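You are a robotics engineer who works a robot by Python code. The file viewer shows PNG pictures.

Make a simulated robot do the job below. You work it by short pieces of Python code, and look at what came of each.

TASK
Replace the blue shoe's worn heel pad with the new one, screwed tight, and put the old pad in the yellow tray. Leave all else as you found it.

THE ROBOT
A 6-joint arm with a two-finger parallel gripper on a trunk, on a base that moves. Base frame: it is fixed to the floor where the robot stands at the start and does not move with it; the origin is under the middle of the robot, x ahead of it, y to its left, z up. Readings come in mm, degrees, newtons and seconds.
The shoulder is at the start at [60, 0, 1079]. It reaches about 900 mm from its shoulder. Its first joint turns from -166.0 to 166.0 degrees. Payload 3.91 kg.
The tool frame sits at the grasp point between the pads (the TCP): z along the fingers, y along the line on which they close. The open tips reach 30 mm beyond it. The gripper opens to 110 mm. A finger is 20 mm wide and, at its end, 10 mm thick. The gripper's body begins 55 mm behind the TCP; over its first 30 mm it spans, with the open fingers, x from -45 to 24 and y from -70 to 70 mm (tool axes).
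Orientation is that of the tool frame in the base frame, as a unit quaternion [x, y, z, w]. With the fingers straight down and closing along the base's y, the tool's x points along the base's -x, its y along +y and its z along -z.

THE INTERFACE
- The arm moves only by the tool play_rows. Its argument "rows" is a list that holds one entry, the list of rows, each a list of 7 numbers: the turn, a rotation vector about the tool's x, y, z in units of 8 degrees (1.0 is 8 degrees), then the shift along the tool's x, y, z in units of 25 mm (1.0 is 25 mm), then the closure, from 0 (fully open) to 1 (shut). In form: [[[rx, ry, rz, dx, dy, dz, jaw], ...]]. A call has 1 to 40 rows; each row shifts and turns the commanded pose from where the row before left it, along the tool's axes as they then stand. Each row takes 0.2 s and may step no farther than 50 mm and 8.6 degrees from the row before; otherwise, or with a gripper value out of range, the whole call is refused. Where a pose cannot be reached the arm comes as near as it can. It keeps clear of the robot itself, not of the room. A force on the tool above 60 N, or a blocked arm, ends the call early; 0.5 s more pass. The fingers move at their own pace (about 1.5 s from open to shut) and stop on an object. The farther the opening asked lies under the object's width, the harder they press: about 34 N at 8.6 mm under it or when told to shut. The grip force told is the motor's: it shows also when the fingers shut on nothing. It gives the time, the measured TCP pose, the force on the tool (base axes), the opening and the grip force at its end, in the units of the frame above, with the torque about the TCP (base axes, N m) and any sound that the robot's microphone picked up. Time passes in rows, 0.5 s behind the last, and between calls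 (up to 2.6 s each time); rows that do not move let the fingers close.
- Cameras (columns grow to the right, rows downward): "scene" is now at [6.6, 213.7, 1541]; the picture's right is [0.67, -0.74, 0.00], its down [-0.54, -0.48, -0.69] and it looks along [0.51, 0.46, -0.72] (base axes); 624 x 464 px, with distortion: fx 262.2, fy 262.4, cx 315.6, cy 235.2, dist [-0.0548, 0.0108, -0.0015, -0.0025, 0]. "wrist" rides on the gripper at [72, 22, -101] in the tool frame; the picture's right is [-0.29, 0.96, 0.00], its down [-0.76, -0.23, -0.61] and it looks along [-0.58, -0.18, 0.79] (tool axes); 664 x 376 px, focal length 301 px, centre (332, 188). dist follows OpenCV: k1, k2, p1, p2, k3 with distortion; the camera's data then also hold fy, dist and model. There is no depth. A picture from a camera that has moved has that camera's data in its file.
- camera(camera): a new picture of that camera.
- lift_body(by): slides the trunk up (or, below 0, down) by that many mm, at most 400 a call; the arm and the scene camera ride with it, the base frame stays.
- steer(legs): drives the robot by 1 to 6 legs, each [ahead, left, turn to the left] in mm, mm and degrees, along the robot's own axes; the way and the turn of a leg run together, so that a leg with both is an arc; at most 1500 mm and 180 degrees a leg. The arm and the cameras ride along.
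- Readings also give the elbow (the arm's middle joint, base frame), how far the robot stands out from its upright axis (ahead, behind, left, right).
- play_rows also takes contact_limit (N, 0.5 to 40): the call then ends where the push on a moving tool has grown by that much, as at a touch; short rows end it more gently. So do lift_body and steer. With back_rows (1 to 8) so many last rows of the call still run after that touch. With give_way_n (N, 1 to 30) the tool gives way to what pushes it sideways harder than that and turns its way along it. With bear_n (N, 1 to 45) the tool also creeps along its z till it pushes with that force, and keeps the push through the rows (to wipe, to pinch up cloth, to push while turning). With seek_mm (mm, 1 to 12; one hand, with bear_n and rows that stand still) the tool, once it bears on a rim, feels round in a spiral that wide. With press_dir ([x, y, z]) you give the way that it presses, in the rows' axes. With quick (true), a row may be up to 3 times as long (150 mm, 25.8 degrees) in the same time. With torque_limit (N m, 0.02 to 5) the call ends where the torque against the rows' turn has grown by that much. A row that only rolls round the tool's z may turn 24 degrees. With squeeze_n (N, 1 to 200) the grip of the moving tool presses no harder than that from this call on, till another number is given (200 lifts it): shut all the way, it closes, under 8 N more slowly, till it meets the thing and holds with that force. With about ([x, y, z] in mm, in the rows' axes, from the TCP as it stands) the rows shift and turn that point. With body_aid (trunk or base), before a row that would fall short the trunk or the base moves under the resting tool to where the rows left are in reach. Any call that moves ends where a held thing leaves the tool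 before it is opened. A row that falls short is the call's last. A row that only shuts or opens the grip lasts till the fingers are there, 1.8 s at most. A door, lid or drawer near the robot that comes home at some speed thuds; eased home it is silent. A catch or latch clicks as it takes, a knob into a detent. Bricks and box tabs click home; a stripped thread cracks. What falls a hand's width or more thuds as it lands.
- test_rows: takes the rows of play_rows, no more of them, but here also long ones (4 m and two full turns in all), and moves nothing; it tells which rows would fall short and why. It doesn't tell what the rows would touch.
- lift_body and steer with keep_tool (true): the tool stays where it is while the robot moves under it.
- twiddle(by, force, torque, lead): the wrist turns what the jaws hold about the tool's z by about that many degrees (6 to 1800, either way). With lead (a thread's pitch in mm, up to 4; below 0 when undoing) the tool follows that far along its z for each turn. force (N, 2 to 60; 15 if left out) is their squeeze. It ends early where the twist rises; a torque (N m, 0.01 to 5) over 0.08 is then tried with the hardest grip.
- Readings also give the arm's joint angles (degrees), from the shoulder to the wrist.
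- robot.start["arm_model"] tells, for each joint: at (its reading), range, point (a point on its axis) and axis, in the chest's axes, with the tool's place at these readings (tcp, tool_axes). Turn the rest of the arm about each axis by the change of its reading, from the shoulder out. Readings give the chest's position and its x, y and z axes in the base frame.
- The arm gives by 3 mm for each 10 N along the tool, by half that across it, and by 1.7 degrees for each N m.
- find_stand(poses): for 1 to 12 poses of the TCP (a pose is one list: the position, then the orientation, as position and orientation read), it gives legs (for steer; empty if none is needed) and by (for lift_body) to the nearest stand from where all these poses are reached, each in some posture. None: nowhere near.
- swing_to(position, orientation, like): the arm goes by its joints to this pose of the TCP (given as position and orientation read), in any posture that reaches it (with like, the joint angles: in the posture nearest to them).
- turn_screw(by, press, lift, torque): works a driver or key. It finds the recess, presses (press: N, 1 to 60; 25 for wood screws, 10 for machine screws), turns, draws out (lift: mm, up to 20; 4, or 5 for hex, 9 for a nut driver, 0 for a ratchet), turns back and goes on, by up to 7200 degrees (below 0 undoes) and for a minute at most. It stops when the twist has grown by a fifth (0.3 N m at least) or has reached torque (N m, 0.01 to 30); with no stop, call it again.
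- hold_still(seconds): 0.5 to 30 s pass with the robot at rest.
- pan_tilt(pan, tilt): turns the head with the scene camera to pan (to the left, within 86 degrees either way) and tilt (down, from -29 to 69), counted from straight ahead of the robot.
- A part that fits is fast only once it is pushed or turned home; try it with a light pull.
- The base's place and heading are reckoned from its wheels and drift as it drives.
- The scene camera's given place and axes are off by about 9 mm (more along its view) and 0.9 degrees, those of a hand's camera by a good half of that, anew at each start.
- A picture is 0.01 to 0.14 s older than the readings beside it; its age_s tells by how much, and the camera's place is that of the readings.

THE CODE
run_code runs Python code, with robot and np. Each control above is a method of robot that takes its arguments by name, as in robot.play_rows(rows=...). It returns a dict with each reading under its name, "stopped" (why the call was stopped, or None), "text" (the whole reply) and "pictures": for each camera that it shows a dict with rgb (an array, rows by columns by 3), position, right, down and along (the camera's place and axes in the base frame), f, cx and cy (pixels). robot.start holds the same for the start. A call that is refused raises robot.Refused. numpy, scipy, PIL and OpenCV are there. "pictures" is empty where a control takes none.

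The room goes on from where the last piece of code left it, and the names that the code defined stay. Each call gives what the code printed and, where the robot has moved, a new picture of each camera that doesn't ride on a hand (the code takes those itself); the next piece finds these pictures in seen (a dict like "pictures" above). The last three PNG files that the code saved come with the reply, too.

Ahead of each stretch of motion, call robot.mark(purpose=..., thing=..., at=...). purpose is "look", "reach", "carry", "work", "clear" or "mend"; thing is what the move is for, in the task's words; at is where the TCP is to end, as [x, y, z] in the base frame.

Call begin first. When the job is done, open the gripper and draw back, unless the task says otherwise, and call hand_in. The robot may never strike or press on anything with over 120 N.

Request:
begin()

```text
The code runs in /workdir/runs/start0.
time: 0.0
position: [348.9, 191.1, 1237.4]
orientation: [0.0, 1.0, 0.001, -0.001]
ft_force: [-0.4, 0.0, 0.2]
wrist_torque: [-0.01, 0.03, -0.02]
gripper_width: 109.8
gripper_force: 0.0
joint angles: [-33.4, 6.1, 0.0, 79.0, 0.0, 94.9, 33.4]
elbow: [69.9, 5.9, 1441.8]
trunk travel left (down, up): [-519.0, 71.0]
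robot x, y, heading: [-0.4, -0.9, 0.0]
stands out: [403.0, 296.0, 296.0, 296.0]
chest position: [0.5, 0.6, 1078.5]
chest axes: [[1.0, 0.0, -0.0002], [0.0, 1.0, -0.0008], [0.0002, 0.0008, 1.0]]
head pan, tilt: [42.1, 46.1]
at 0 s; pictures: scene
```

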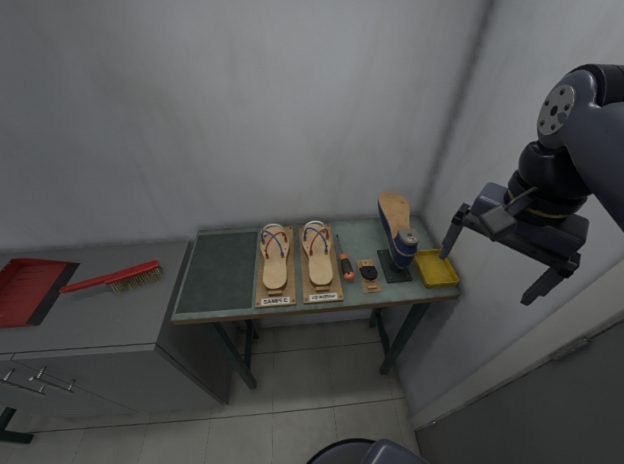

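```python
import cv2, json
from PIL import Image
s=robot.start
for k,v in s.items():
    if k!='pictures': print(k, v)
p=s['pictures']['scene']
print({k:v for k,v in p.items() if k!='rgb'})
im=Image.fromarray(p['rgb'])
im.crop((320,180,480,310)).resize((1280,1040),Image.BICUBIC).save('a.png')
w=robot.camera(camera='wrist')
print(w.keys())
pw=w['pictures']['wrist']
print({k:v for k,v in pw.items() if k!='rgb'})
Image.fromarray(pw['rgb']).save('w.png')
```

```text
stopped None
text time: 0.0
position: [348.9, 191.1, 1237.4]
orientation: [0.0, 1.0, 0.001, -0.001]
ft_force: [-0.4, 0.0, 0.2]
wrist_torque: [-0.01, 0.03, -0.02]
gripper_width: 109.8
gripper_force: 0.0
joint angles: [-33.4, 6.1, 0.0, 79.0, 0.0, 94.9, 33.4]
elbow: [69.9, 5.9, 1441.8]
trunk travel left (down, up): [-519.0, 71.0]
robot x, y, heading: [-0.4, -0.9, 0.0]
stands out: [403.0, 296.0, 296.0, 296.0]
chest position: [0.5, 0.6, 1078.5]
chest axes: [[1.0, 0.0, -0.0002], [0.0, 1.0, -0.0008], [0.0002, 0.0008, 1.0]]
head pan, tilt: [42.1, 46.1]
time 0.0
position [348.9, 191.1, 1237.4]
orientation [0.0, 1.0, 0.001, -0.001]
ft_force [-0.4, 0.0, 0.2]
wrist_torque [-0.01, 0.03, -0.02]
gripper_width 109.8
gripper_force 0.0
joint angles [-33.4, 6.1, 0.0, 79.0, 0.0, 94.9, 33.4]
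elbow [69.9, 5.9, 1441.8]
trunk travel left (down, up) [-519.0, 71.0]
robot x, y, heading [-0.4, -0.9, 0.0]
stands out [403.0, 296.0, 296.0, 296.0]
chest position [0.5, 0.6, 1078.5]
chest axes [[1.0, 0.0, -0.0002], [0.0, 1.0, -0.0008], [0.0002, 0.0008, 1.0]]
head pan, tilt [42.1, 46.1]
arm_model {'at': [-33.4, 6.07, 0.0, 79.04, 0.0, 94.88, 33.4], 'range': [[-164.0, 164.0], [-84.0, 118.0], [0.0, 0.0], [2.0, 152.0], [-164.0, 164.0], [-115.0, 115.0], [-172.0, 172.0]], 'point': [[59.8, -0.7, -165.5], [59.8, -0.8, 0.2], [69.4, 5.4, 108.8], [67.0, 3.6, 365.3], [158.5, 64.0, 344.6], [348.6, 189.4, 364.2], [348.6, 189.4, 294.2]], 'axis': [[0.0002, 0.0008, -1.0], [-0.5505, 0.8348, 0.0005], [0.0, 0.0, 0.0], [-0.5505, 0.8348, 0.0005], [0.8318, 0.5484, 0.0858], [-0.5505, 0.8348, 0.0005], [0.0003, 0.0007, -1.0]], 'slides': [False, False, False, False, False, False, False], 'tcp': [348.7, 189.5, 159.2], 'tool_axes': [[-1.0, 0.0, -0.0003], [0.0, 1.0, 0.0007], [0.0003, 0.0007, -1.0]]}
{'position': array([   6.6,  213.7, 1541. ]), 'right': array([ 6.700e-01, -7.424e-01,  5.000e-04]), 'down': array([-0.5355, -0.4837, -0.6923]), 'along': array([ 0.5142,  0.4636, -0.7216]), 'f': 262.2, 'cx': 315.6, 'cy': 235.2, 'fy': 262.4, 'dist': array([-0.0548,  0.0108, -0.0015, -0.0025,  0.    ]), 'model': 'radial', 'age_s': 0.036}
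dict_keys(['stopped', 'text', 'taken', 'pictures'])
{'position': array([ 278.9,  212.6, 1339. ]), 'right': array([ 0.2905,  0.9569, -0.0013]), 'down': array([ 0.7593, -0.2297,  0.6088]), 'along': array([ 0.5823, -0.1778, -0.7933]), 'f': 301.4, 'cx': 332.0, 'cy': 188.0, 'age_s': 0.036}
at 0 s; pictures: a.png, w.png
```

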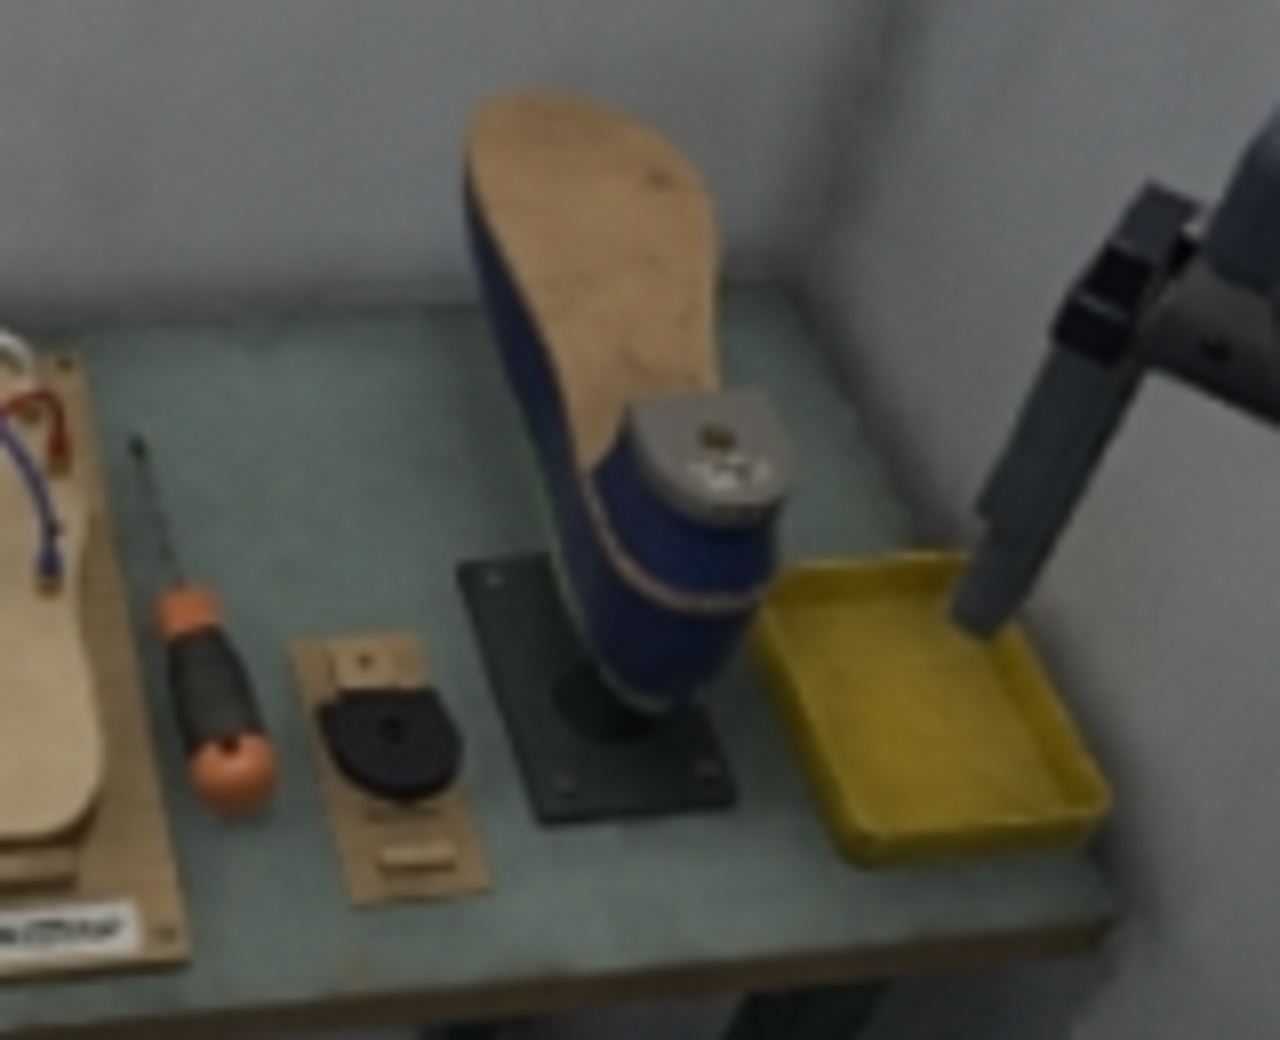

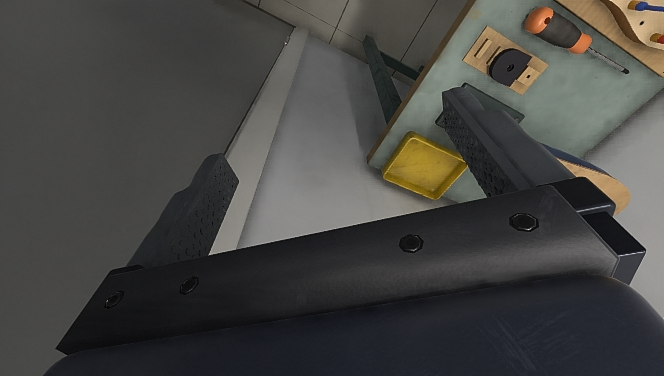

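```python
from scipy.spatial.transform import Rotation as Rot
def ray(p,u,v):
    if 'dist' in p and p['dist'] is not None:
        K=np.array([[p['f'],0,p['cx']],[0,p.get('fy',p['f']),p['cy']],[0,0,1]])
        x,y=cv2.undistortPoints(np.array([[[u,v]]],float),K,np.array(p['dist'],float))[0,0]
    else:
        x=(u-p['cx'])/p['f'];y=(v-p['cy'])/p['f']
    d=np.array(p['right'])*x+np.array(p['down'])*y+np.array(p['along'])
    return np.array(p['position'],float),d/np.linalg.norm(d)
def proj(p,X):
    d=np.array(X,float)-p['position']
    c=np.array([d@p['right'],d@p['down'],d@p['along']])
    if 'dist' in p and p['dist'] is not None:
        K=np.array([[p['f'],0,p['cx']],[0,p.get('fy',p['f']),p['cy']],[0,0,1]])
        return cv2.projectPoints(c[None],np.zeros(3),np.zeros(3),K,np.array(p['dist'],float))[0][0,0]
    return np.array([p['cx']+p['f']*c[0]/c[2],p['cy']+p['f']*c[1]/c[2]])
def onz(p,u,v,z):
    o,d=ray(p,u,v);return o+d*(z-o[2])/d[2]
def tri(obs):
    A=np.zeros((3,3));b=np.zeros(3);R=[]
    for p,u,v in obs:
        o,d=ray(p,u,v);M=np.eye(3)-np.outer(d,d);A+=M;b+=M@o;R.append((o,M))
    X=np.linalg.solve(A,b)
    return X.round(1),[round(float(np.linalg.norm(M@(X-o))),1) for o,M in R]
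from PIL import ImageDraw
def crop(p,box,k,name,step=10,gain=1.0,pts=None,gamma=1.0):
    x0,y0,x1,y1=box
    a=p['rgb'].astype(float)
    a=np.clip(255*(a*gain/255)**gamma,0,255).astype(np.uint8)
    im=Image.fromarray(a).crop(box).resize(((x1-x0)*k,(y1-y0)*k),Image.BICUBIC)
    d=ImageDraw.Draw(im)
    for x in range((x0//step+1)*step,x1,step):
        X=(x-x0+.5)*k;d.line([(X,0),(X,8)],fill=(255,255,0));d.text((X-8,9),str(x),fill=(255,255,0))
        for y in range((y0//step+1)*step,y1,step):
            Y=(y-y0+.5)*k;d.point([(X,Y),(X+1,Y),(X,Y+1),(X+1,Y+1)],fill=(0,255,255))
    for y in range((y0//step+1)*step,y1,step):
        Y=(y-y0+.5)*k;d.line([(0,Y),(8,Y)],fill=(255,255,0));d.text((10,Y-5),str(y),fill=(255,255,0))
    if pts is not None:
        for u,v in pts:
            X=(u-x0+.5)*k;Y=(v-y0+.5)*k
            d.ellipse([X-2,Y-2,X+2,Y+2],fill=(255,0,0))
    im.save(name)
S0=s['pictures']['scene'];W0=pw
crop(W0,(360,0,664,220),4,'w.png',20)
crop(S0,(290,180,470,320),7,'a.png',10,gain=1.4)
```

```text
at 0 s; pictures: w.png, a.png
```

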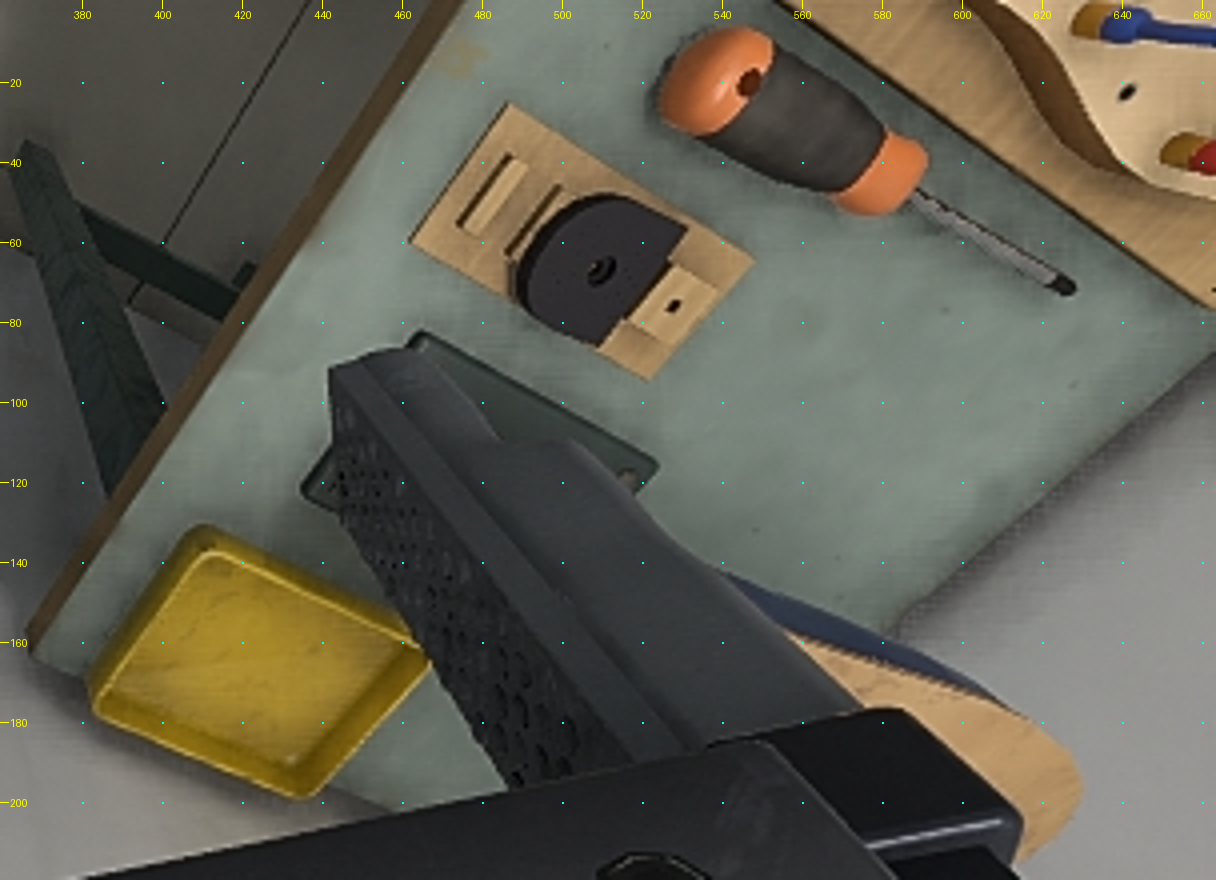

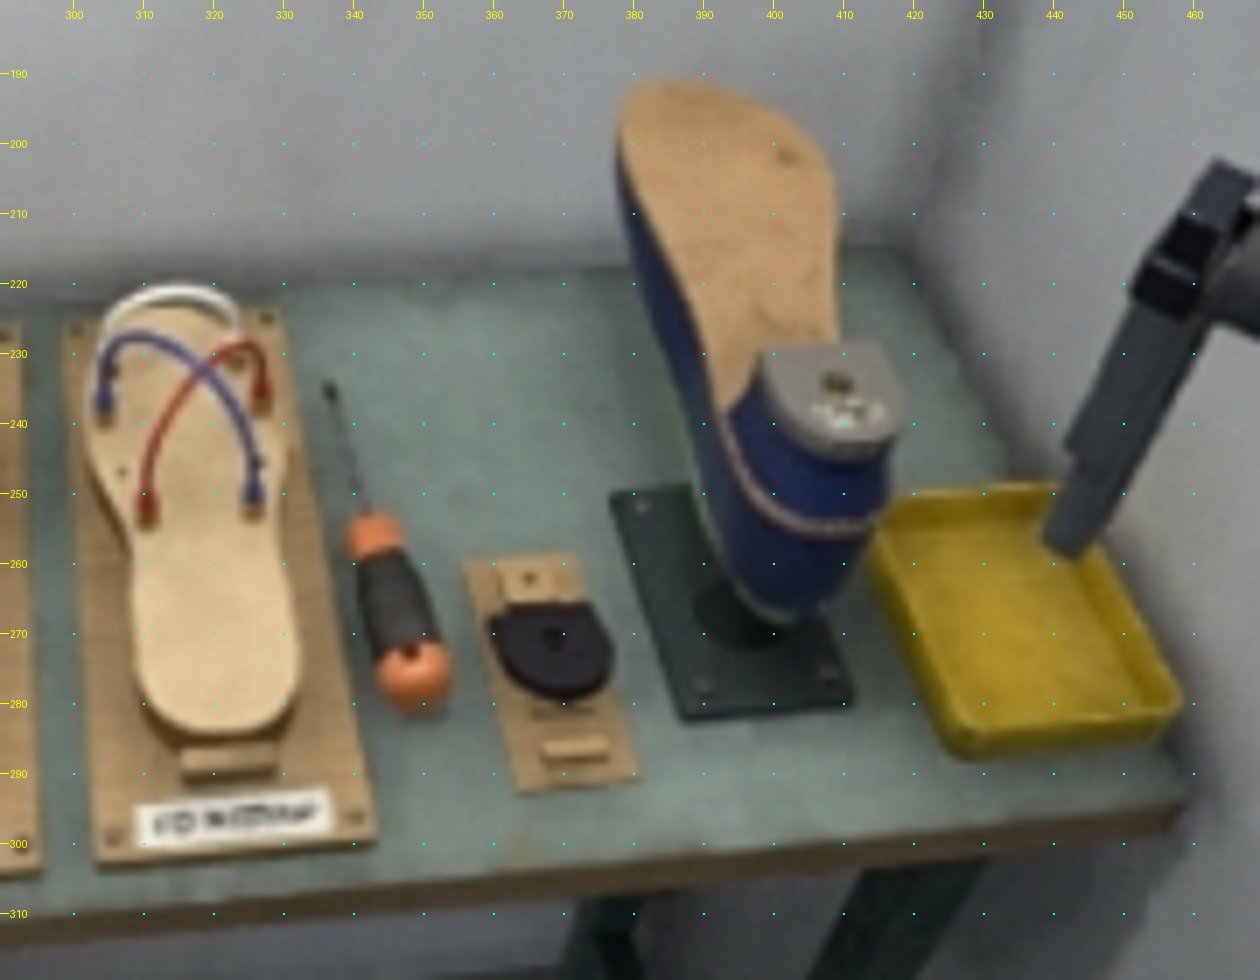

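```python
P={'tip':((336.2,234.5),(628,72)),'hanghole':((348,272.5),(546.8,20)),'padhole':((368.5,270.8),(509.5,66.7)),'blockhole':((365,262.2),(527.7,75.8)),
'b_fl':((363.5,292.8),(486.5,25)),'b_fr':((381,290.7),(461.5,59.5)),'b_bl':((355.6,259.7),(548,64.5)),'b_br':((371.7,258.3),(521.5,94.5)),
'plate_fl':((387,282.3),(464.5,82)),'plate_fr':((411.5,280.2),(434.3,122)),'plate_bl':((376.7,250),(524.5,116)),'tablecorner':((458.5,294),(367.5,163))}
for k,(a,b) in P.items(): print(k,tri([(S0,*a),(W0,*b)]))
```

```text
tip (array([534.8, 591.8, 876.3]), [3.1, 3.1])
hanghole (array([419.4, 455.4, 896. ]), [4.2, 4.2])
padhole (array([468.5, 413.8, 892.7]), [4.3, 4.3])
blockhole (array([490.7, 441.3, 890.2]), [4.0, 4.0])
b_fl (array([410. , 389.1, 868.4]), [6.6, 6.6])
b_fr (array([443.7, 351.7, 878.2]), [6.0, 6.0])
b_bl (array([486.9, 473.6, 879.6]), [4.1, 4.1])
b_br (array([515.9, 433.3, 893.2]), [4.0, 4.0])
plate_fl (array([473.6, 351.6, 888.8]), [5.8, 5.8])
plate_fr (array([516.5, 298.8, 904.8]), [6.5, 6.5])
plate_bl (array([549.8, 437.4, 900.1]), [3.4, 3.4])
tablecorner (array([571.3, 178.1, 892.2]), [10.1, 10.1])
at 0 s; pictures: none, as the robot has not moved
```

```python
np.set_printoptions(suppress=True,precision=2)
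for z in (860,880):
    print('z',z)
    for n,uv in {'fl':(171,319),'fm':(290,309.5),'fr':(458.5,294),'br':(417,214.5),'bl':(198,231)}.items(): print(n,onz(S0,*uv,z))
    for n,uv in {'e1':(476,0),'e2':(367.5,163),'b_fl':(486.5,25),'b_fr':(461.5,59.5),'b_bl':(548,64.5),'b_br':(521.5,94.5)}.items(): print(n,onz(W0,*uv,z))
    for n,uv in {'b_fl':(363.5,292.8),'b_fr':(381,290.7),'b_bl':(355.6,259.7),'b_br':(371.7,258.3)}.items(): print('S',n,onz(S0,*uv,z))
    print('butt',onz(W0,527,14,z+18),'collar',onz(W0,587,47,z+16),'tip',onz(W0,628,72,z+12))
for z in (1000,1030,1060,1090): print(z,onz(S0,409,234.2,z),np.linalg.norm(onz(S0,398.5,229.5,z)-onz(S0,415,228.5,z)))
print(np.linalg.norm(onz(W0,531,56.5,890)-onz(W0,509.5,86,890)))
crop(S0,(150,180,624,464),3,'a.png',20,gain=1.6)
```

```text
z 860
fl [-19.7  732.81 860.  ]
fm [226.06 509.09 860.  ]
fr [598.53 165.81 860.  ]
br [843.33 430.02 860.  ]
bl [217.32 986.5  860.  ]
e1 [379.9 385.1 860. ]
e2 [593.07 186.47 860.  ]
b_fl [415.61 398.93 860.  ]
b_fr [453.23 363.23 860.  ]
b_bl [498.9  488.93 860.  ]
b_br [536.87 453.86 860.  ]
S b_fl [410.89 385.11 860.  ]
S b_fr [452.08 349.71 860.  ]
S b_bl [497.26 477.53 860.  ]
S b_br [538.06 440.92 860.  ]
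butt [412.46 443.54 878.  ] collar [481.77 529.75 876.  ] tip [540.05 598.57 872.  ]
z 880
fl [-18.93 717.56 880.  ]
fm [219.61 500.42 880.  ]
fr [581.15 167.22 880.  ]
br [818.76 423.66 880.  ]
bl [211.13 963.8  880.  ]
e1 [375.68 377.89 880.  ]
e2 [579.95 187.56 880.  ]
b_fl [409.9  391.15 880.  ]
b_fr [445.95 356.94 880.  ]
b_bl [489.72 477.39 880.  ]
b_br [526.1  443.78 880.  ]
S b_fl [399.01 380.08 880.  ]
S b_fr [439.   345.72 880.  ]
S b_bl [482.85 469.78 880.  ]
S b_br [522.45 434.25 880.  ]
butt [406.66 433.52 898.  ] collar [473.   516.05 896.  ] tip [528.87 582.04 892.  ]
1000 [ 576.38  362.97 1000.  ] 50.711487777369065
1030 [ 544.78  354.69 1030.  ] 47.899390488420714
1060 [ 513.18  346.41 1060.  ] 45.08729319947232
1090 [ 481.59  338.13 1090.  ] 42.27519591052389
44.242959039373545
at 0 s; pictures: a.png
```

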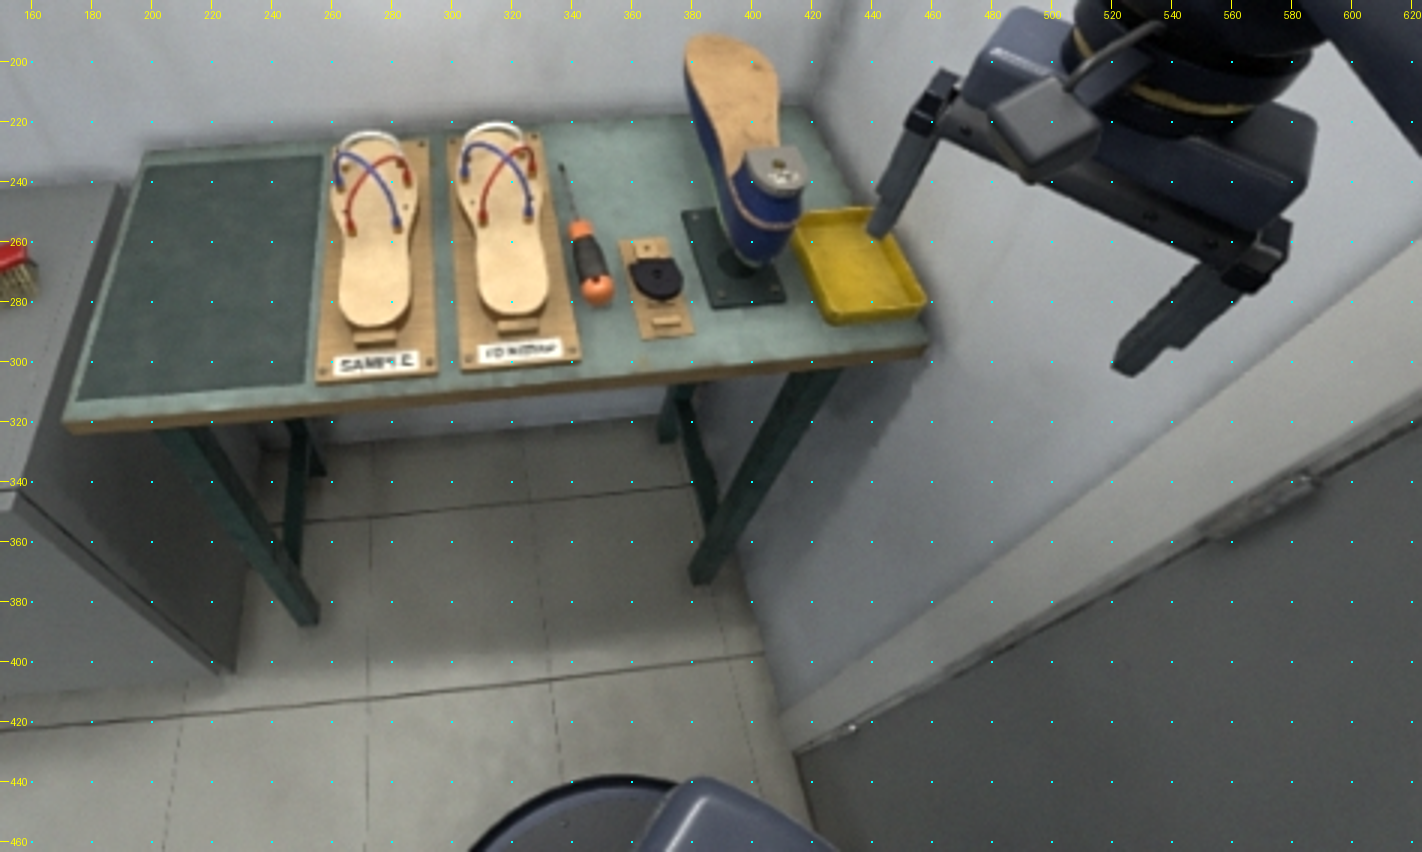

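```python
from scipy.optimize import least_squares
AM=s['arm_model']
def fk(q,chest=(0.5,0.6,1078.5),full=False):
    R=np.eye(3);t=np.zeros(3);pts=[]
    for i in range(7):
        a=np.array(AM['axis'][i]);p=np.array(AM['point'][i])
        pts.append(R@p+t+chest)
        if np.linalg.norm(a)<.5: continue
        Ri=Rot.from_rotvec(a/np.linalg.norm(a)*np.radians(q[i]-AM['at'][i])).as_matrix()
        t=R@(p-Ri@p)+t;R=R@Ri
    P=R@np.array(AM['tcp'])+t+chest;RR=R@np.array(AM['tool_axes']).T
    return (P,RR,pts) if full else (P,RR)
idx=[0,1,3,4,5,6]
def ik(P,R,q0,chest=(0.5,0.6,1078.5)):
    def f(x):
        q=np.zeros(7);q[idx]=x;p,r=fk(q,chest)
        return np.r_[p-P,200*Rot.from_matrix(r.T@R).as_rotvec()]
    r=least_squares(f,np.array(q0,float)[idx]);q=np.zeros(7);q[idx]=r.x
    return q,np.linalg.norm(r.fun)
def ori(yaw,pitch=90,roll=0):
    # fingers point along heading yaw, pitched down by pitch; camera (tool x) beneath / toward the robot
    y=np.radians(yaw);p=np.radians(pitch)
    h=np.array([np.cos(y),np.sin(y),0]);Z=np.array([0,0,1.])
    z=h*np.cos(p)-Z*np.sin(p);yy=np.array([-np.sin(y),np.cos(y),0]);x=np.cross(yy,z)
    return np.c_[x,yy,z]@Rot.from_euler('z',roll,degrees=True).as_matrix()
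HB=47.3
U=np.array([np.cos(np.radians(HB)),np.sin(np.radians(HB)),0]);V=np.array([-U[1],U[0],0]);Z=np.array([0,0,1.])
def B(u,v,z): return U*u+V*v+Z*z
def toB(P): P=np.array(P,float);return np.array([P@U,P@V,P[2]])
q0=s['joint angles']
print('start',toB(s['position']),'heel',toB([513,352,1060]),'butt',toB([412,443,878]),'tip',toB([540,598,872]),'pad',toB([475,420,880]))
for n,P,R in [('look1',B(560,-135,1135),ori(47)),('look2',B(570,-30,1010),ori(48)),('pre',B(520,-5,915),ori(50,20)),('grasp',B(590,-3,880),ori(50,0)),('screw',B(607,-140,1250),ori(47)),('screw+',B(607,-140,1290),ori(47)),('pad',B(631,-64,910),ori(47)),('tray',B(620,-250,900),ori(47,45))]:
    q,e=ik(P,R,q0);print(n,q,round(e,2),toB(fk(q,full=True)[2][3]),toB(fk(q,full=True)[2][5]))
def camat(P,R):
    return dict(position=P+R@np.array([72,22,-101.]),right=R@np.array([-0.29,0.957,0]),down=R@np.array([-0.76,-0.23,-0.61]),along=R@np.array([-0.58,-0.18,0.79]),f=301.4,cx=332.,cy=188.)
for P,R in [(B(560,-135,1135),ori(47)),(B(570,-30,1010),ori(48))]:
    c=camat(P,R)
    print([proj(c,X) for X in ([513,352,1060],[412,443,878],[540,598,872],[475,420,880],B(540,0,860))])
```

```text
start [ 377.05 -126.82 1237.4 ] heel [ 606.59 -138.3  1060.  ] butt [604.97  -2.36 878.  ] tip [805.69   8.69 872.  ] pad [630.79 -64.26 880.  ]
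look1 [-37.42  36.69   0.    56.51  -0.02  86.82  -9.58] 0.0 [ 231.06  -77.83 1388.59] [ 559.99 -134.98 1340.  ]
look2 [-48.87  43.2    0.    68.07  -0.01  68.76   0.88] 0.0 [ 267.76  -38.4  1364.7 ] [ 569.98  -29.98 1215.  ]
pre [-53.34  52.96   0.   119.23   3.56 -62.17  -0.53] 0.0 [ 311.52  -15.93 1322.09] [327.57 -14.05 985.1 ]
grasp [-52.57  72.46   0.   101.11   2.58 -83.54  -0.31] 0.0 [ 377.22  -13.55 1217.26] [385.23 -12.63 879.99]
screw [-37.74  49.74   0.    14.71  -0.02 115.58  -9.27] 0.0 [ 295.31  -87.54 1336.98] [ 606.99 -139.98 1455.  ]
screw+ [-37.74  58.65   0.    -9.82  -0.03 130.26  -9.28] 5.14 [ 331.7   -93.63 1293.87] [ 600.51 -138.89 1492.65]
pad [-45.41  60.03   0.    55.5   -0.02  64.51  -1.59] 0.0 [ 340.74  -54.54 1286.72] [ 630.99  -63.98 1115.  ]
tray [-22.06  54.37   0.    83.79 -88.95 -17.33  70.67] 0.0 [ 292.33 -163.31 1315.24] [ 474.99 -249.19 1044.91]
[array([346.79, 171.73]), array([459.59,  46.09]), array([472.62, 181.66]), array([406.97,  85.93]), array([452.88, -24.76])]
[array([107.18, 380.46]), array([376.35, 112.12]), array([416.69, 258.36]), array([313.93, 157.58]), array([359.63,  20.75])]
at 0 s; pictures: none, as the robot has not moved
```

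```python
for du,dz in [(0,70),(40,70),(80,70),(80,30),(80,0),(120,0)]:
    ch=np.array([0.5,0.6,1078.5])+U*du+Z*dz
    print(du,dz)
    for n,P,R in [('pre',B(510,-5,880),ori(50,0)),('grasp',B(590,-3,880),ori(50,0)),('screw',B(607,-140,1240),ori(47)),('screw+',B(607,-140,1280),ori(47))]:
        q,e=ik(P,R,q0,ch);print('   ',n,q,round(e,2))
```

```text
0 70
    pre [ -53.72   86.09    0.    105.18    3.79 -101.21    0.72] 0.0
    grasp [-52.56  83.96   0.    93.15   2.57 -87.07  -0.15] 0.0
    screw [-37.74  45.29   0.    36.44  -0.02  98.3   -9.27] 0.0
    screw+ [-37.74  46.45   0.    27.61  -0.02 105.97  -9.27] 0.0
40 70
    pre [ -54.85   88.5     0.    110.31    5.12 -108.71    1.63] 0.0
    grasp [-53.25  84.6    0.    99.43   3.26 -93.99   0.21] 0.0
    screw [-37.03  37.51   0.    49.24  -0.02  93.27  -9.98] 0.0
    screw+ [-37.03  37.73   0.    42.1   -0.02 100.2   -9.98] 0.0
80 70
    pre [ -56.46   91.94    0.    114.82    7.23 -116.54    3.23] 0.0
    grasp [ -54.14   86.08    0.    105.15    4.22 -101.16    0.8 ] 0.0
    screw [-36.2   30.68   0.    59.71  -0.02  89.64 -10.8 ] 0.0
    screw+ [-36.2   30.43   0.    53.28  -0.02  96.32 -10.8 ] 0.0
80 30
    pre [ -56.47   85.17    0.    120.65    7.17 -115.62    3.1 ] 0.0
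    grasp [-54.15  79.25   0.   110.37   4.2  -99.56   0.68] 0.0
    screw [-36.2   30.43   0.    53.28  -0.02  96.32 -10.8 ] 0.0
    screw+ [-36.2   31.03   0.    45.56  -0.02 103.43 -10.8 ] 0.0
80 0
    pre [ -56.47   79.65    0.    124.7     7.09 -114.15    2.9 ] 0.0
    grasp [-54.15  73.86   0.   113.88   4.18 -97.69   0.54] 0.0
    screw [-36.2   30.79   0.    47.64  -0.02 101.6  -10.8 ] 0.0
    screw+ [-36.21  32.2    0.    38.62  -0.02 109.21 -10.8 ] 0.0
120 0
    pre [ -58.95   84.72    0.    129.17   10.73 -123.38    5.94] 0.0
    grasp [ -55.35   76.09    0.    119.54    5.56 -105.53    1.48] 0.0
    screw [-35.24  23.87   0.    57.44  -0.02  98.72 -11.76] 0.0
    screw+ [-35.24  24.75   0.    49.38  -0.02 105.89 -11.77] 0.0
at 0 s; pictures: none, as the robot has not moved
```

```python
from scipy.spatial.transform import Slerp
import pickle
last=dict(s)
CMD=[np.array(s['position'],float),Rot.from_quat(s['orientation']).as_matrix()]
def meas(r=None):
    r=r or last
    return np.array(r['position'],float),Rot.from_quat(r['orientation']).as_matrix()
def show(r):
    global last
    last=r
    P,R=meas(r)
    print('t',r['time'],'B',toB(P),'zaxis',toB(R[:,2]).round(3).tolist(),'F',r['ft_force'],'T',r['wrist_torque'],'w',r['gripper_width'],r['gripper_force'],'q',r['joint angles'],'stop',r['stopped'])
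    std={'time','position','orientation','ft_force','wrist_torque','gripper_width','gripper_force','joint angles','elbow','trunk travel left (down, up)','robot x, y, heading','stands out','chest position','chest axes','head pan, tilt'}
    for l in r['text'].split('\n'):
        if l.split(':')[0] not in std: print('   >',l)
JAW=[0.0]
def jw(w): return float(np.clip(1-w/110,0,1))
def plan(wps,jaw=None,v=35,w=7.0,blend=25,start=None,jawspan=(0,1),ease=True):
    P0,R0=start or CMD
    Ps=[P0]+[np.array(p,float) for p,_ in wps];Rs=[R0]
    for _,r in wps: Rs.append(Rs[-1] if r is None else r)
    seg=[max(np.linalg.norm(Ps[i+1]-Ps[i])/v,np.degrees(Rot.from_matrix(Rs[i].T@Rs[i+1]).magnitude())/w,1e-3) for i in range(len(wps))]
    T=np.r_[0,np.cumsum(seg)];sl=Slerp(T,Rot.from_matrix(np.array(Rs)));Ps=np.array(Ps)
    lin=lambda t:np.array([np.interp(t,T,Ps[:,k]) for k in range(3)])
    def pos(t):
        for i in range(1,len(T)-1):
            la=np.linalg.norm(Ps[i]-Ps[i-1])+1e-6;lb=np.linalg.norm(Ps[i+1]-Ps[i])+1e-6
            a=seg[i-1]*min(.45,blend/la);b=seg[i]*min(.45,blend/lb)
            if T[i]-a<t<T[i]+b:
                x=.5*(t-T[i]+a)/a if t<T[i] else .5+.5*(t-T[i])/b
                return (1-x)**2*lin(T[i]-a)+2*x*(1-x)*Ps[i]+x*x*lin(T[i]+b)
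        return lin(t)
    n=1
    while True:
        sp=np.array([min(1,(i+.7)/2.2,(n-i-.3)/2.2) if ease else 1 for i in range(n)])
        if sp.sum()>=T[-1]-1e-6: break
        n+=1
    ts=np.minimum(np.cumsum(sp)/sp.sum()*T[-1],T[-1])
    rows=[];P,R=P0,R0;j0=JAW[0];j1=j0 if jaw is None else jaw
    for i,t in enumerate(ts):
        Pn=pos(t);Rn=sl(t).as_matrix()
        j=j1 if (i+1)/n>jawspan[0] else j0
        rows.append([*(np.degrees(Rot.from_matrix(R.T@Rn).as_rotvec())/8),*(R.T@(Pn-P)/25),j]);P,R=Pn,Rn
    return [[float(x) for x in r] for r in rows],P,R,j1
def go(wps,jaw=None,v=35,w=7.0,blend=25,jawspan=(0,1),ease=True,hold=0,**kw):
    rows,P,R,j=plan(wps,jaw,v,w,blend,None,jawspan,ease)
    rows+=[[0,0,0,0,0,0,j]]*hold
    assert len(rows)<=40,len(rows)
    r=robot.play_rows(rows=[rows],**kw);JAW[0]=j
    show(r)
    Pm,Rm=meas(r)
    print('   n',len(rows),'err',toB(Pm-P),np.degrees(Rot.from_matrix(R.T@Rm).as_rotvec()))
    if r['stopped']: CMD[:]=[Pm,Rm]
    else: CMD[:]=[P,R]
    return r
def grip(j,n=1,**kw):
    r=robot.play_rows(rows=[[[0,0,0,0,0,0,j]]*n],**kw);JAW[0]=j;show(r);return r
PIC={'S0':S0,'W0':dict(W0,tcp=meas(s))}
def snap(name,cam='wrist',n=4):
    ps=[robot.camera(camera=cam)['pictures'][cam] for _ in range(n)]
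    p=dict(ps[-1]);p['rgb']=np.mean([q['rgb'] for q in ps],0).round().astype(np.uint8);p['tcp']=meas()
    PIC[name]=p
    return p
def full(p,name='w.png',k=2,**kw): crop(p,(0,0,p['rgb'].shape[1],p['rgb'].shape[0]),k,name,40,**kw)
def mark(purpose,thing,P): robot.mark(purpose=purpose,thing=thing,at=[float(x) for x in P])
mark('reach','screwdriver',B(560,-135,1135))
r=robot.lift_body(by=65,keep_tool=True);show(r);CMD[:]=meas(r)
S1=snap('S1','scene')
r=go([(B(560,-135,1135),ori(47))],jaw=jw(70))
print(r['pictures'].keys())
W1=snap('W1');full(W1)
```

```text
t 1.7 B [ 377.66 -127.62 1236.6 ] zaxis [-0.001, 0.001, -1.0] F [0.1, -0.3, 0.1] T [-0.01, -0.02, 0.02] w 109.8 0.0 q [-33.4, 7.2, 0.0, 88.8, 0.0, 84.0, 33.4] stop None
t 4.6 B [ 558.42 -135.8  1135.2 ] zaxis [0.004, -0.006, -1.0] F [0.3, -0.4, -0.8] T [0.0, -0.01, 0.01] w 70.0 0.1 q [-37.3, 38.4, 0.0, 64.6, -0.3, 76.6, -9.6] stop None
   > joints allow a turn about the tool's z of: [180.0, -160.0]
   n 9 err [-1.58 -0.8   0.2 ] [ 0.35 -0.22  0.12]
dict_keys([])
at 5 s; pictures: scene, w.png
```

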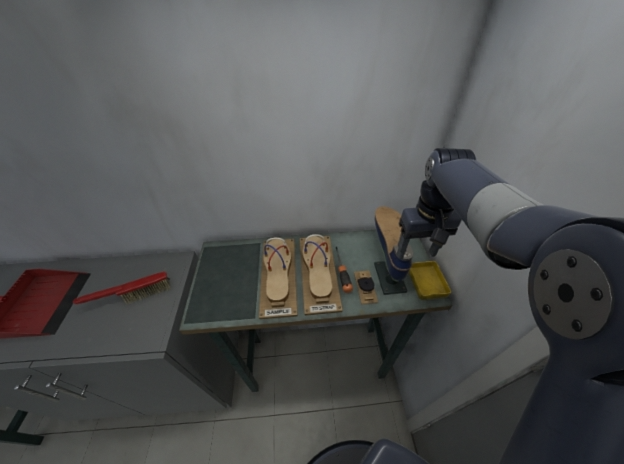

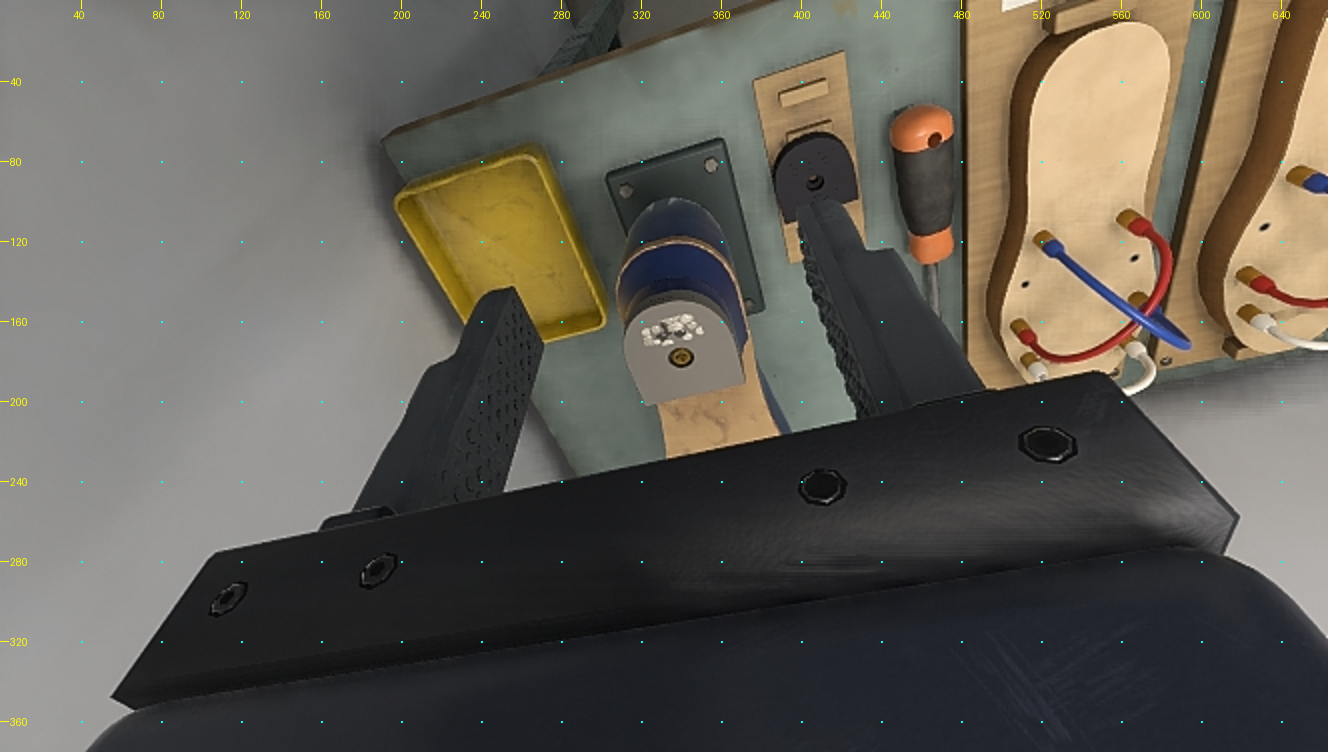

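```python
crop(W1,(295,130,395,215),12,'a.png',10)
crop(W1,(290,10,500,170),6,'b.png',10)
print(toB(tri([(S0,409,234.2),(W1,339.5,177.7)])[0]),tri([(S0,409,234.2),(W1,339.5,177.7)]))
print(toB(tri([(W0,509.5,66.7),(W1,406.7,90)])[0]),tri([(W0,509.5,66.7),(W1,406.7,90)]))
print(toB(tri([(W0,486.5,25),(W1,421,25)])[0]),tri([(W0,486.5,25),(W1,421,25)]))
```

```text
[ 615.91 -149.29 1047.5 ] (array([ 527.4,  351.4, 1047.5]), [1.6, 1.6])
[639.27 -64.46 870.8 ] (array([480.9, 426.1, 870.8]), [1.9, 1.9])
[576.09 -36.09 855.7 ] (array([417.2, 398.9, 855.7]), [1.7, 1.7])
at 5 s; pictures: a.png, b.png
```

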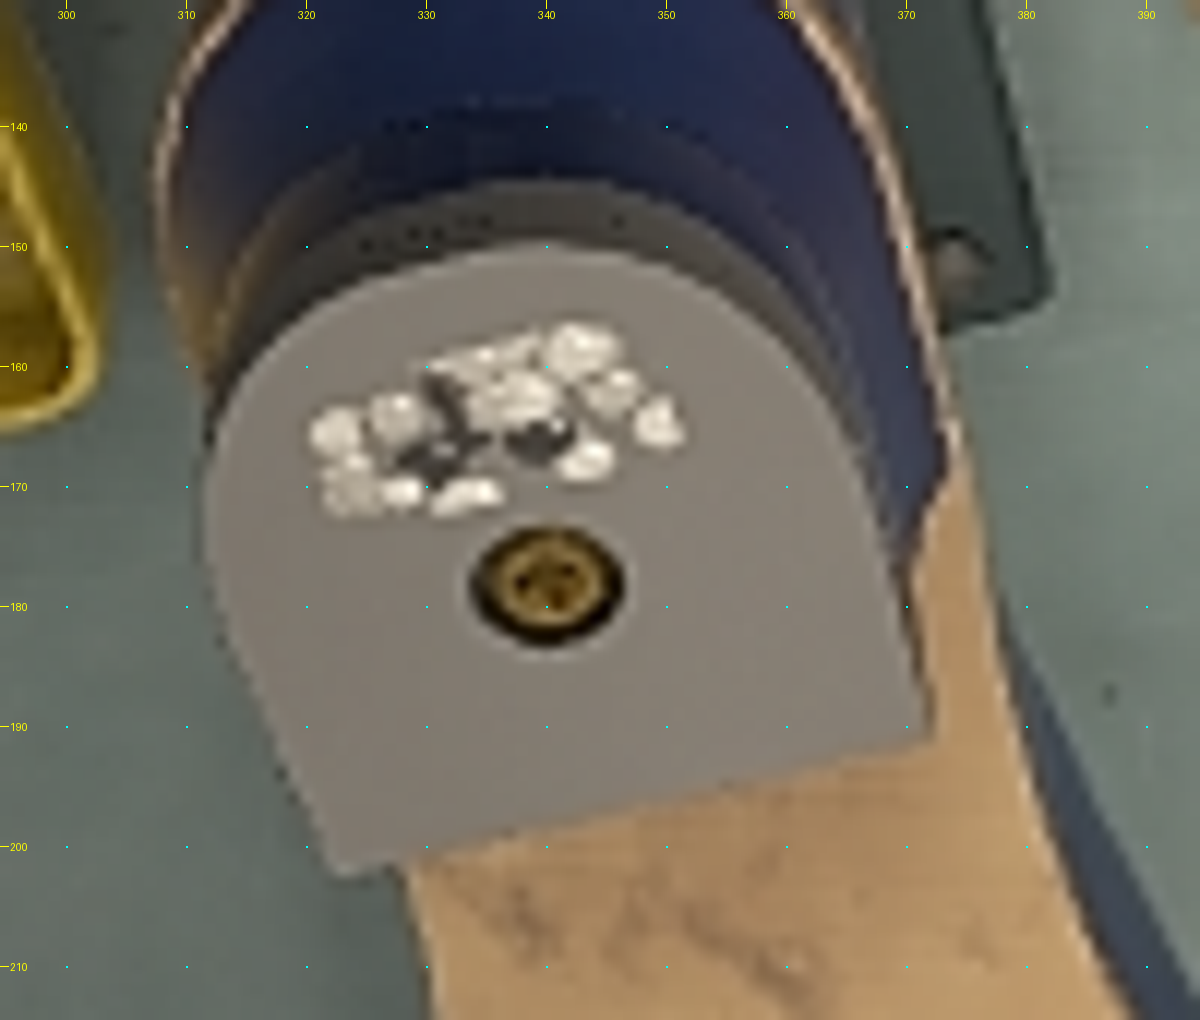

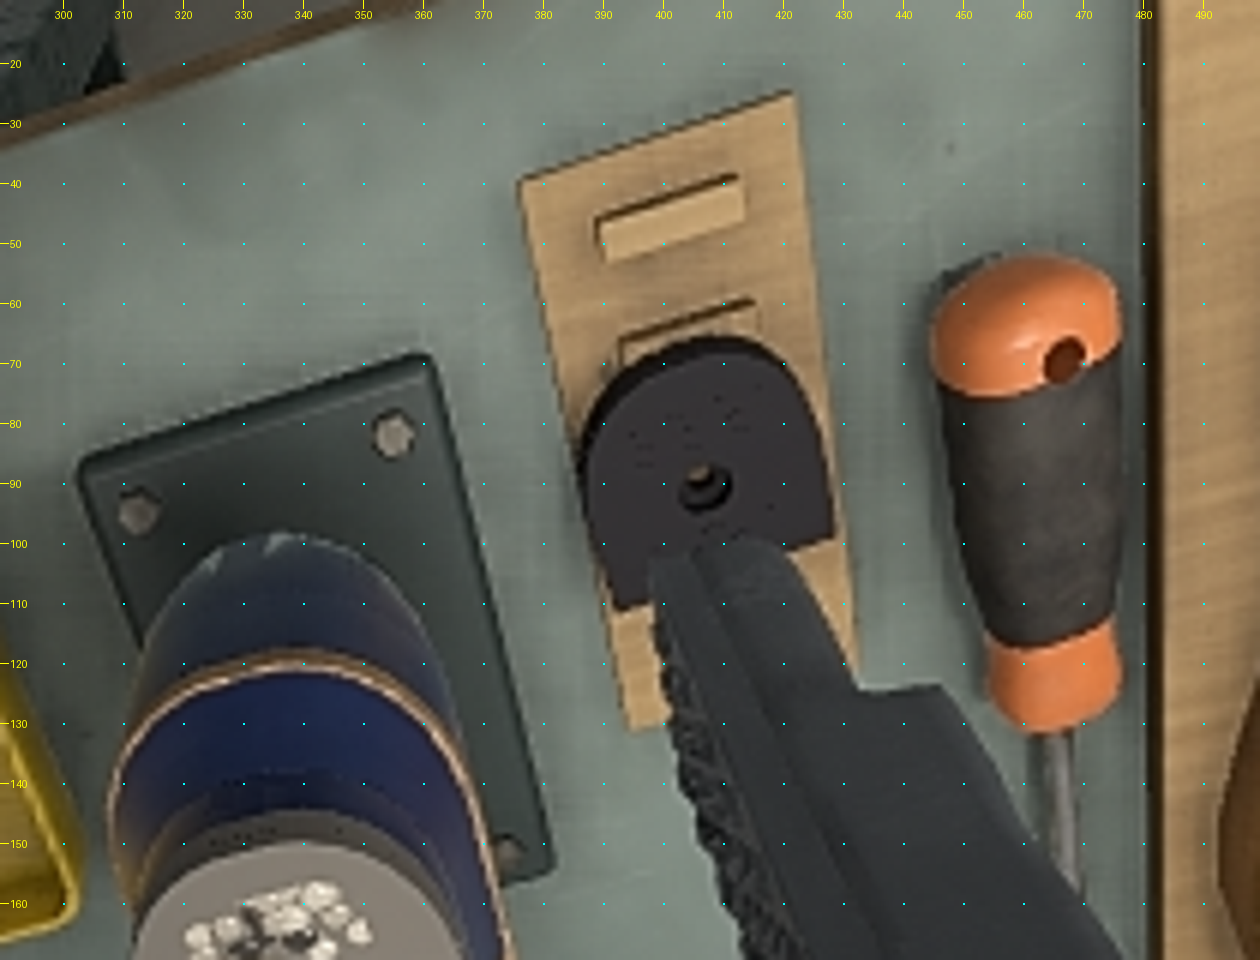

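```python
pts={'heel':B(616,-149,1047),'butt':B(612,-2,868),'tip':B(812,9,868),'pad':B(639,-64,871),'blk':B(675,-64,871),'edge':B(545,0,850)}
for P,R in [(B(540,-70,1080),ori(47,80)),(B(540,-85,1085),ori(47,80)),(B(560,-10,960),ori(50,85)),(B(550,-10,940),ori(50,75)),(B(540,-10,920),ori(50,60))]:
    c=camat(P,R)
    print({k:proj(c,X).round().tolist() for k,X in pts.items()})
```

```text
{'heel': [255.0, 245.0], 'butt': [406.0, 64.0], 'tip': [429.0, 187.0], 'pad': [353.0, 105.0], 'blk': [361.0, 130.0], 'edge': [395.0, -15.0]}
{'heel': [275.0, 235.0], 'butt': [419.0, 57.0], 'tip': [438.0, 182.0], 'pad': [366.0, 98.0], 'blk': [372.0, 124.0], 'edge': [410.0, -23.0]}
{'heel': [30.0, 503.0], 'butt': [356.0, 150.0], 'tip': [398.0, 283.0], 'pad': [289.0, 194.0], 'blk': [303.0, 222.0], 'edge': [337.0, 51.0]}
{'heel': [76.0, 531.0], 'butt': [355.0, 155.0], 'tip': [393.0, 263.0], 'pad': [287.0, 197.0], 'blk': [301.0, 219.0], 'edge': [335.0, 55.0]}
{'heel': [146.0, 503.0], 'butt': [353.0, 153.0], 'tip': [384.0, 223.0], 'pad': [283.0, 189.0], 'blk': [297.0, 204.0], 'edge': [333.0, 61.0]}
at 5 s; pictures: none, as the robot has not moved
```

```python
mark('reach','screwdriver',B(535,-10,925))
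r=go([(B(548,-90,1095),ori(48,74))]);W2=snap('W2');full(W2,'a.png')
r=go([(B(535,-10,925),ori(50,52))]);W3=snap('W3');full(W3,'b.png')
```

```text
t 5.9 B [ 547.71  -88.8  1098.7 ] zaxis [0.275, 0.002, -0.961] F [0.3, 0.2, -0.2] T [0.01, 0.04, 0.01] w 70.0 0.1 q [-41.4, 31.2, 0.0, 84.9, 2.4, 48.0, -7.8] stop None
   > joints allow a turn about the tool's z of: [180.0, -160.0]
   n 5 err [-0.29  1.2   3.7 ] [0.08 0.04 0.19]
t 8.1 B [534.15 -12.47 927.1 ] zaxis [0.615, 0.023, -0.788] F [-0.8, 0.2, -0.8] T [0.01, 0.0, 0.01] w 70.0 0.0 q [-51.4, 48.4, 0.0, 106.5, 5.0, -12.9, -3.6] stop None
   > joints allow a turn about the tool's z of: [170.0, -170.0]
   n 8 err [-0.85 -2.47  2.1 ] [0.37 0.04 0.1 ]
at 8 s; pictures: scene, a.png, b.png
```

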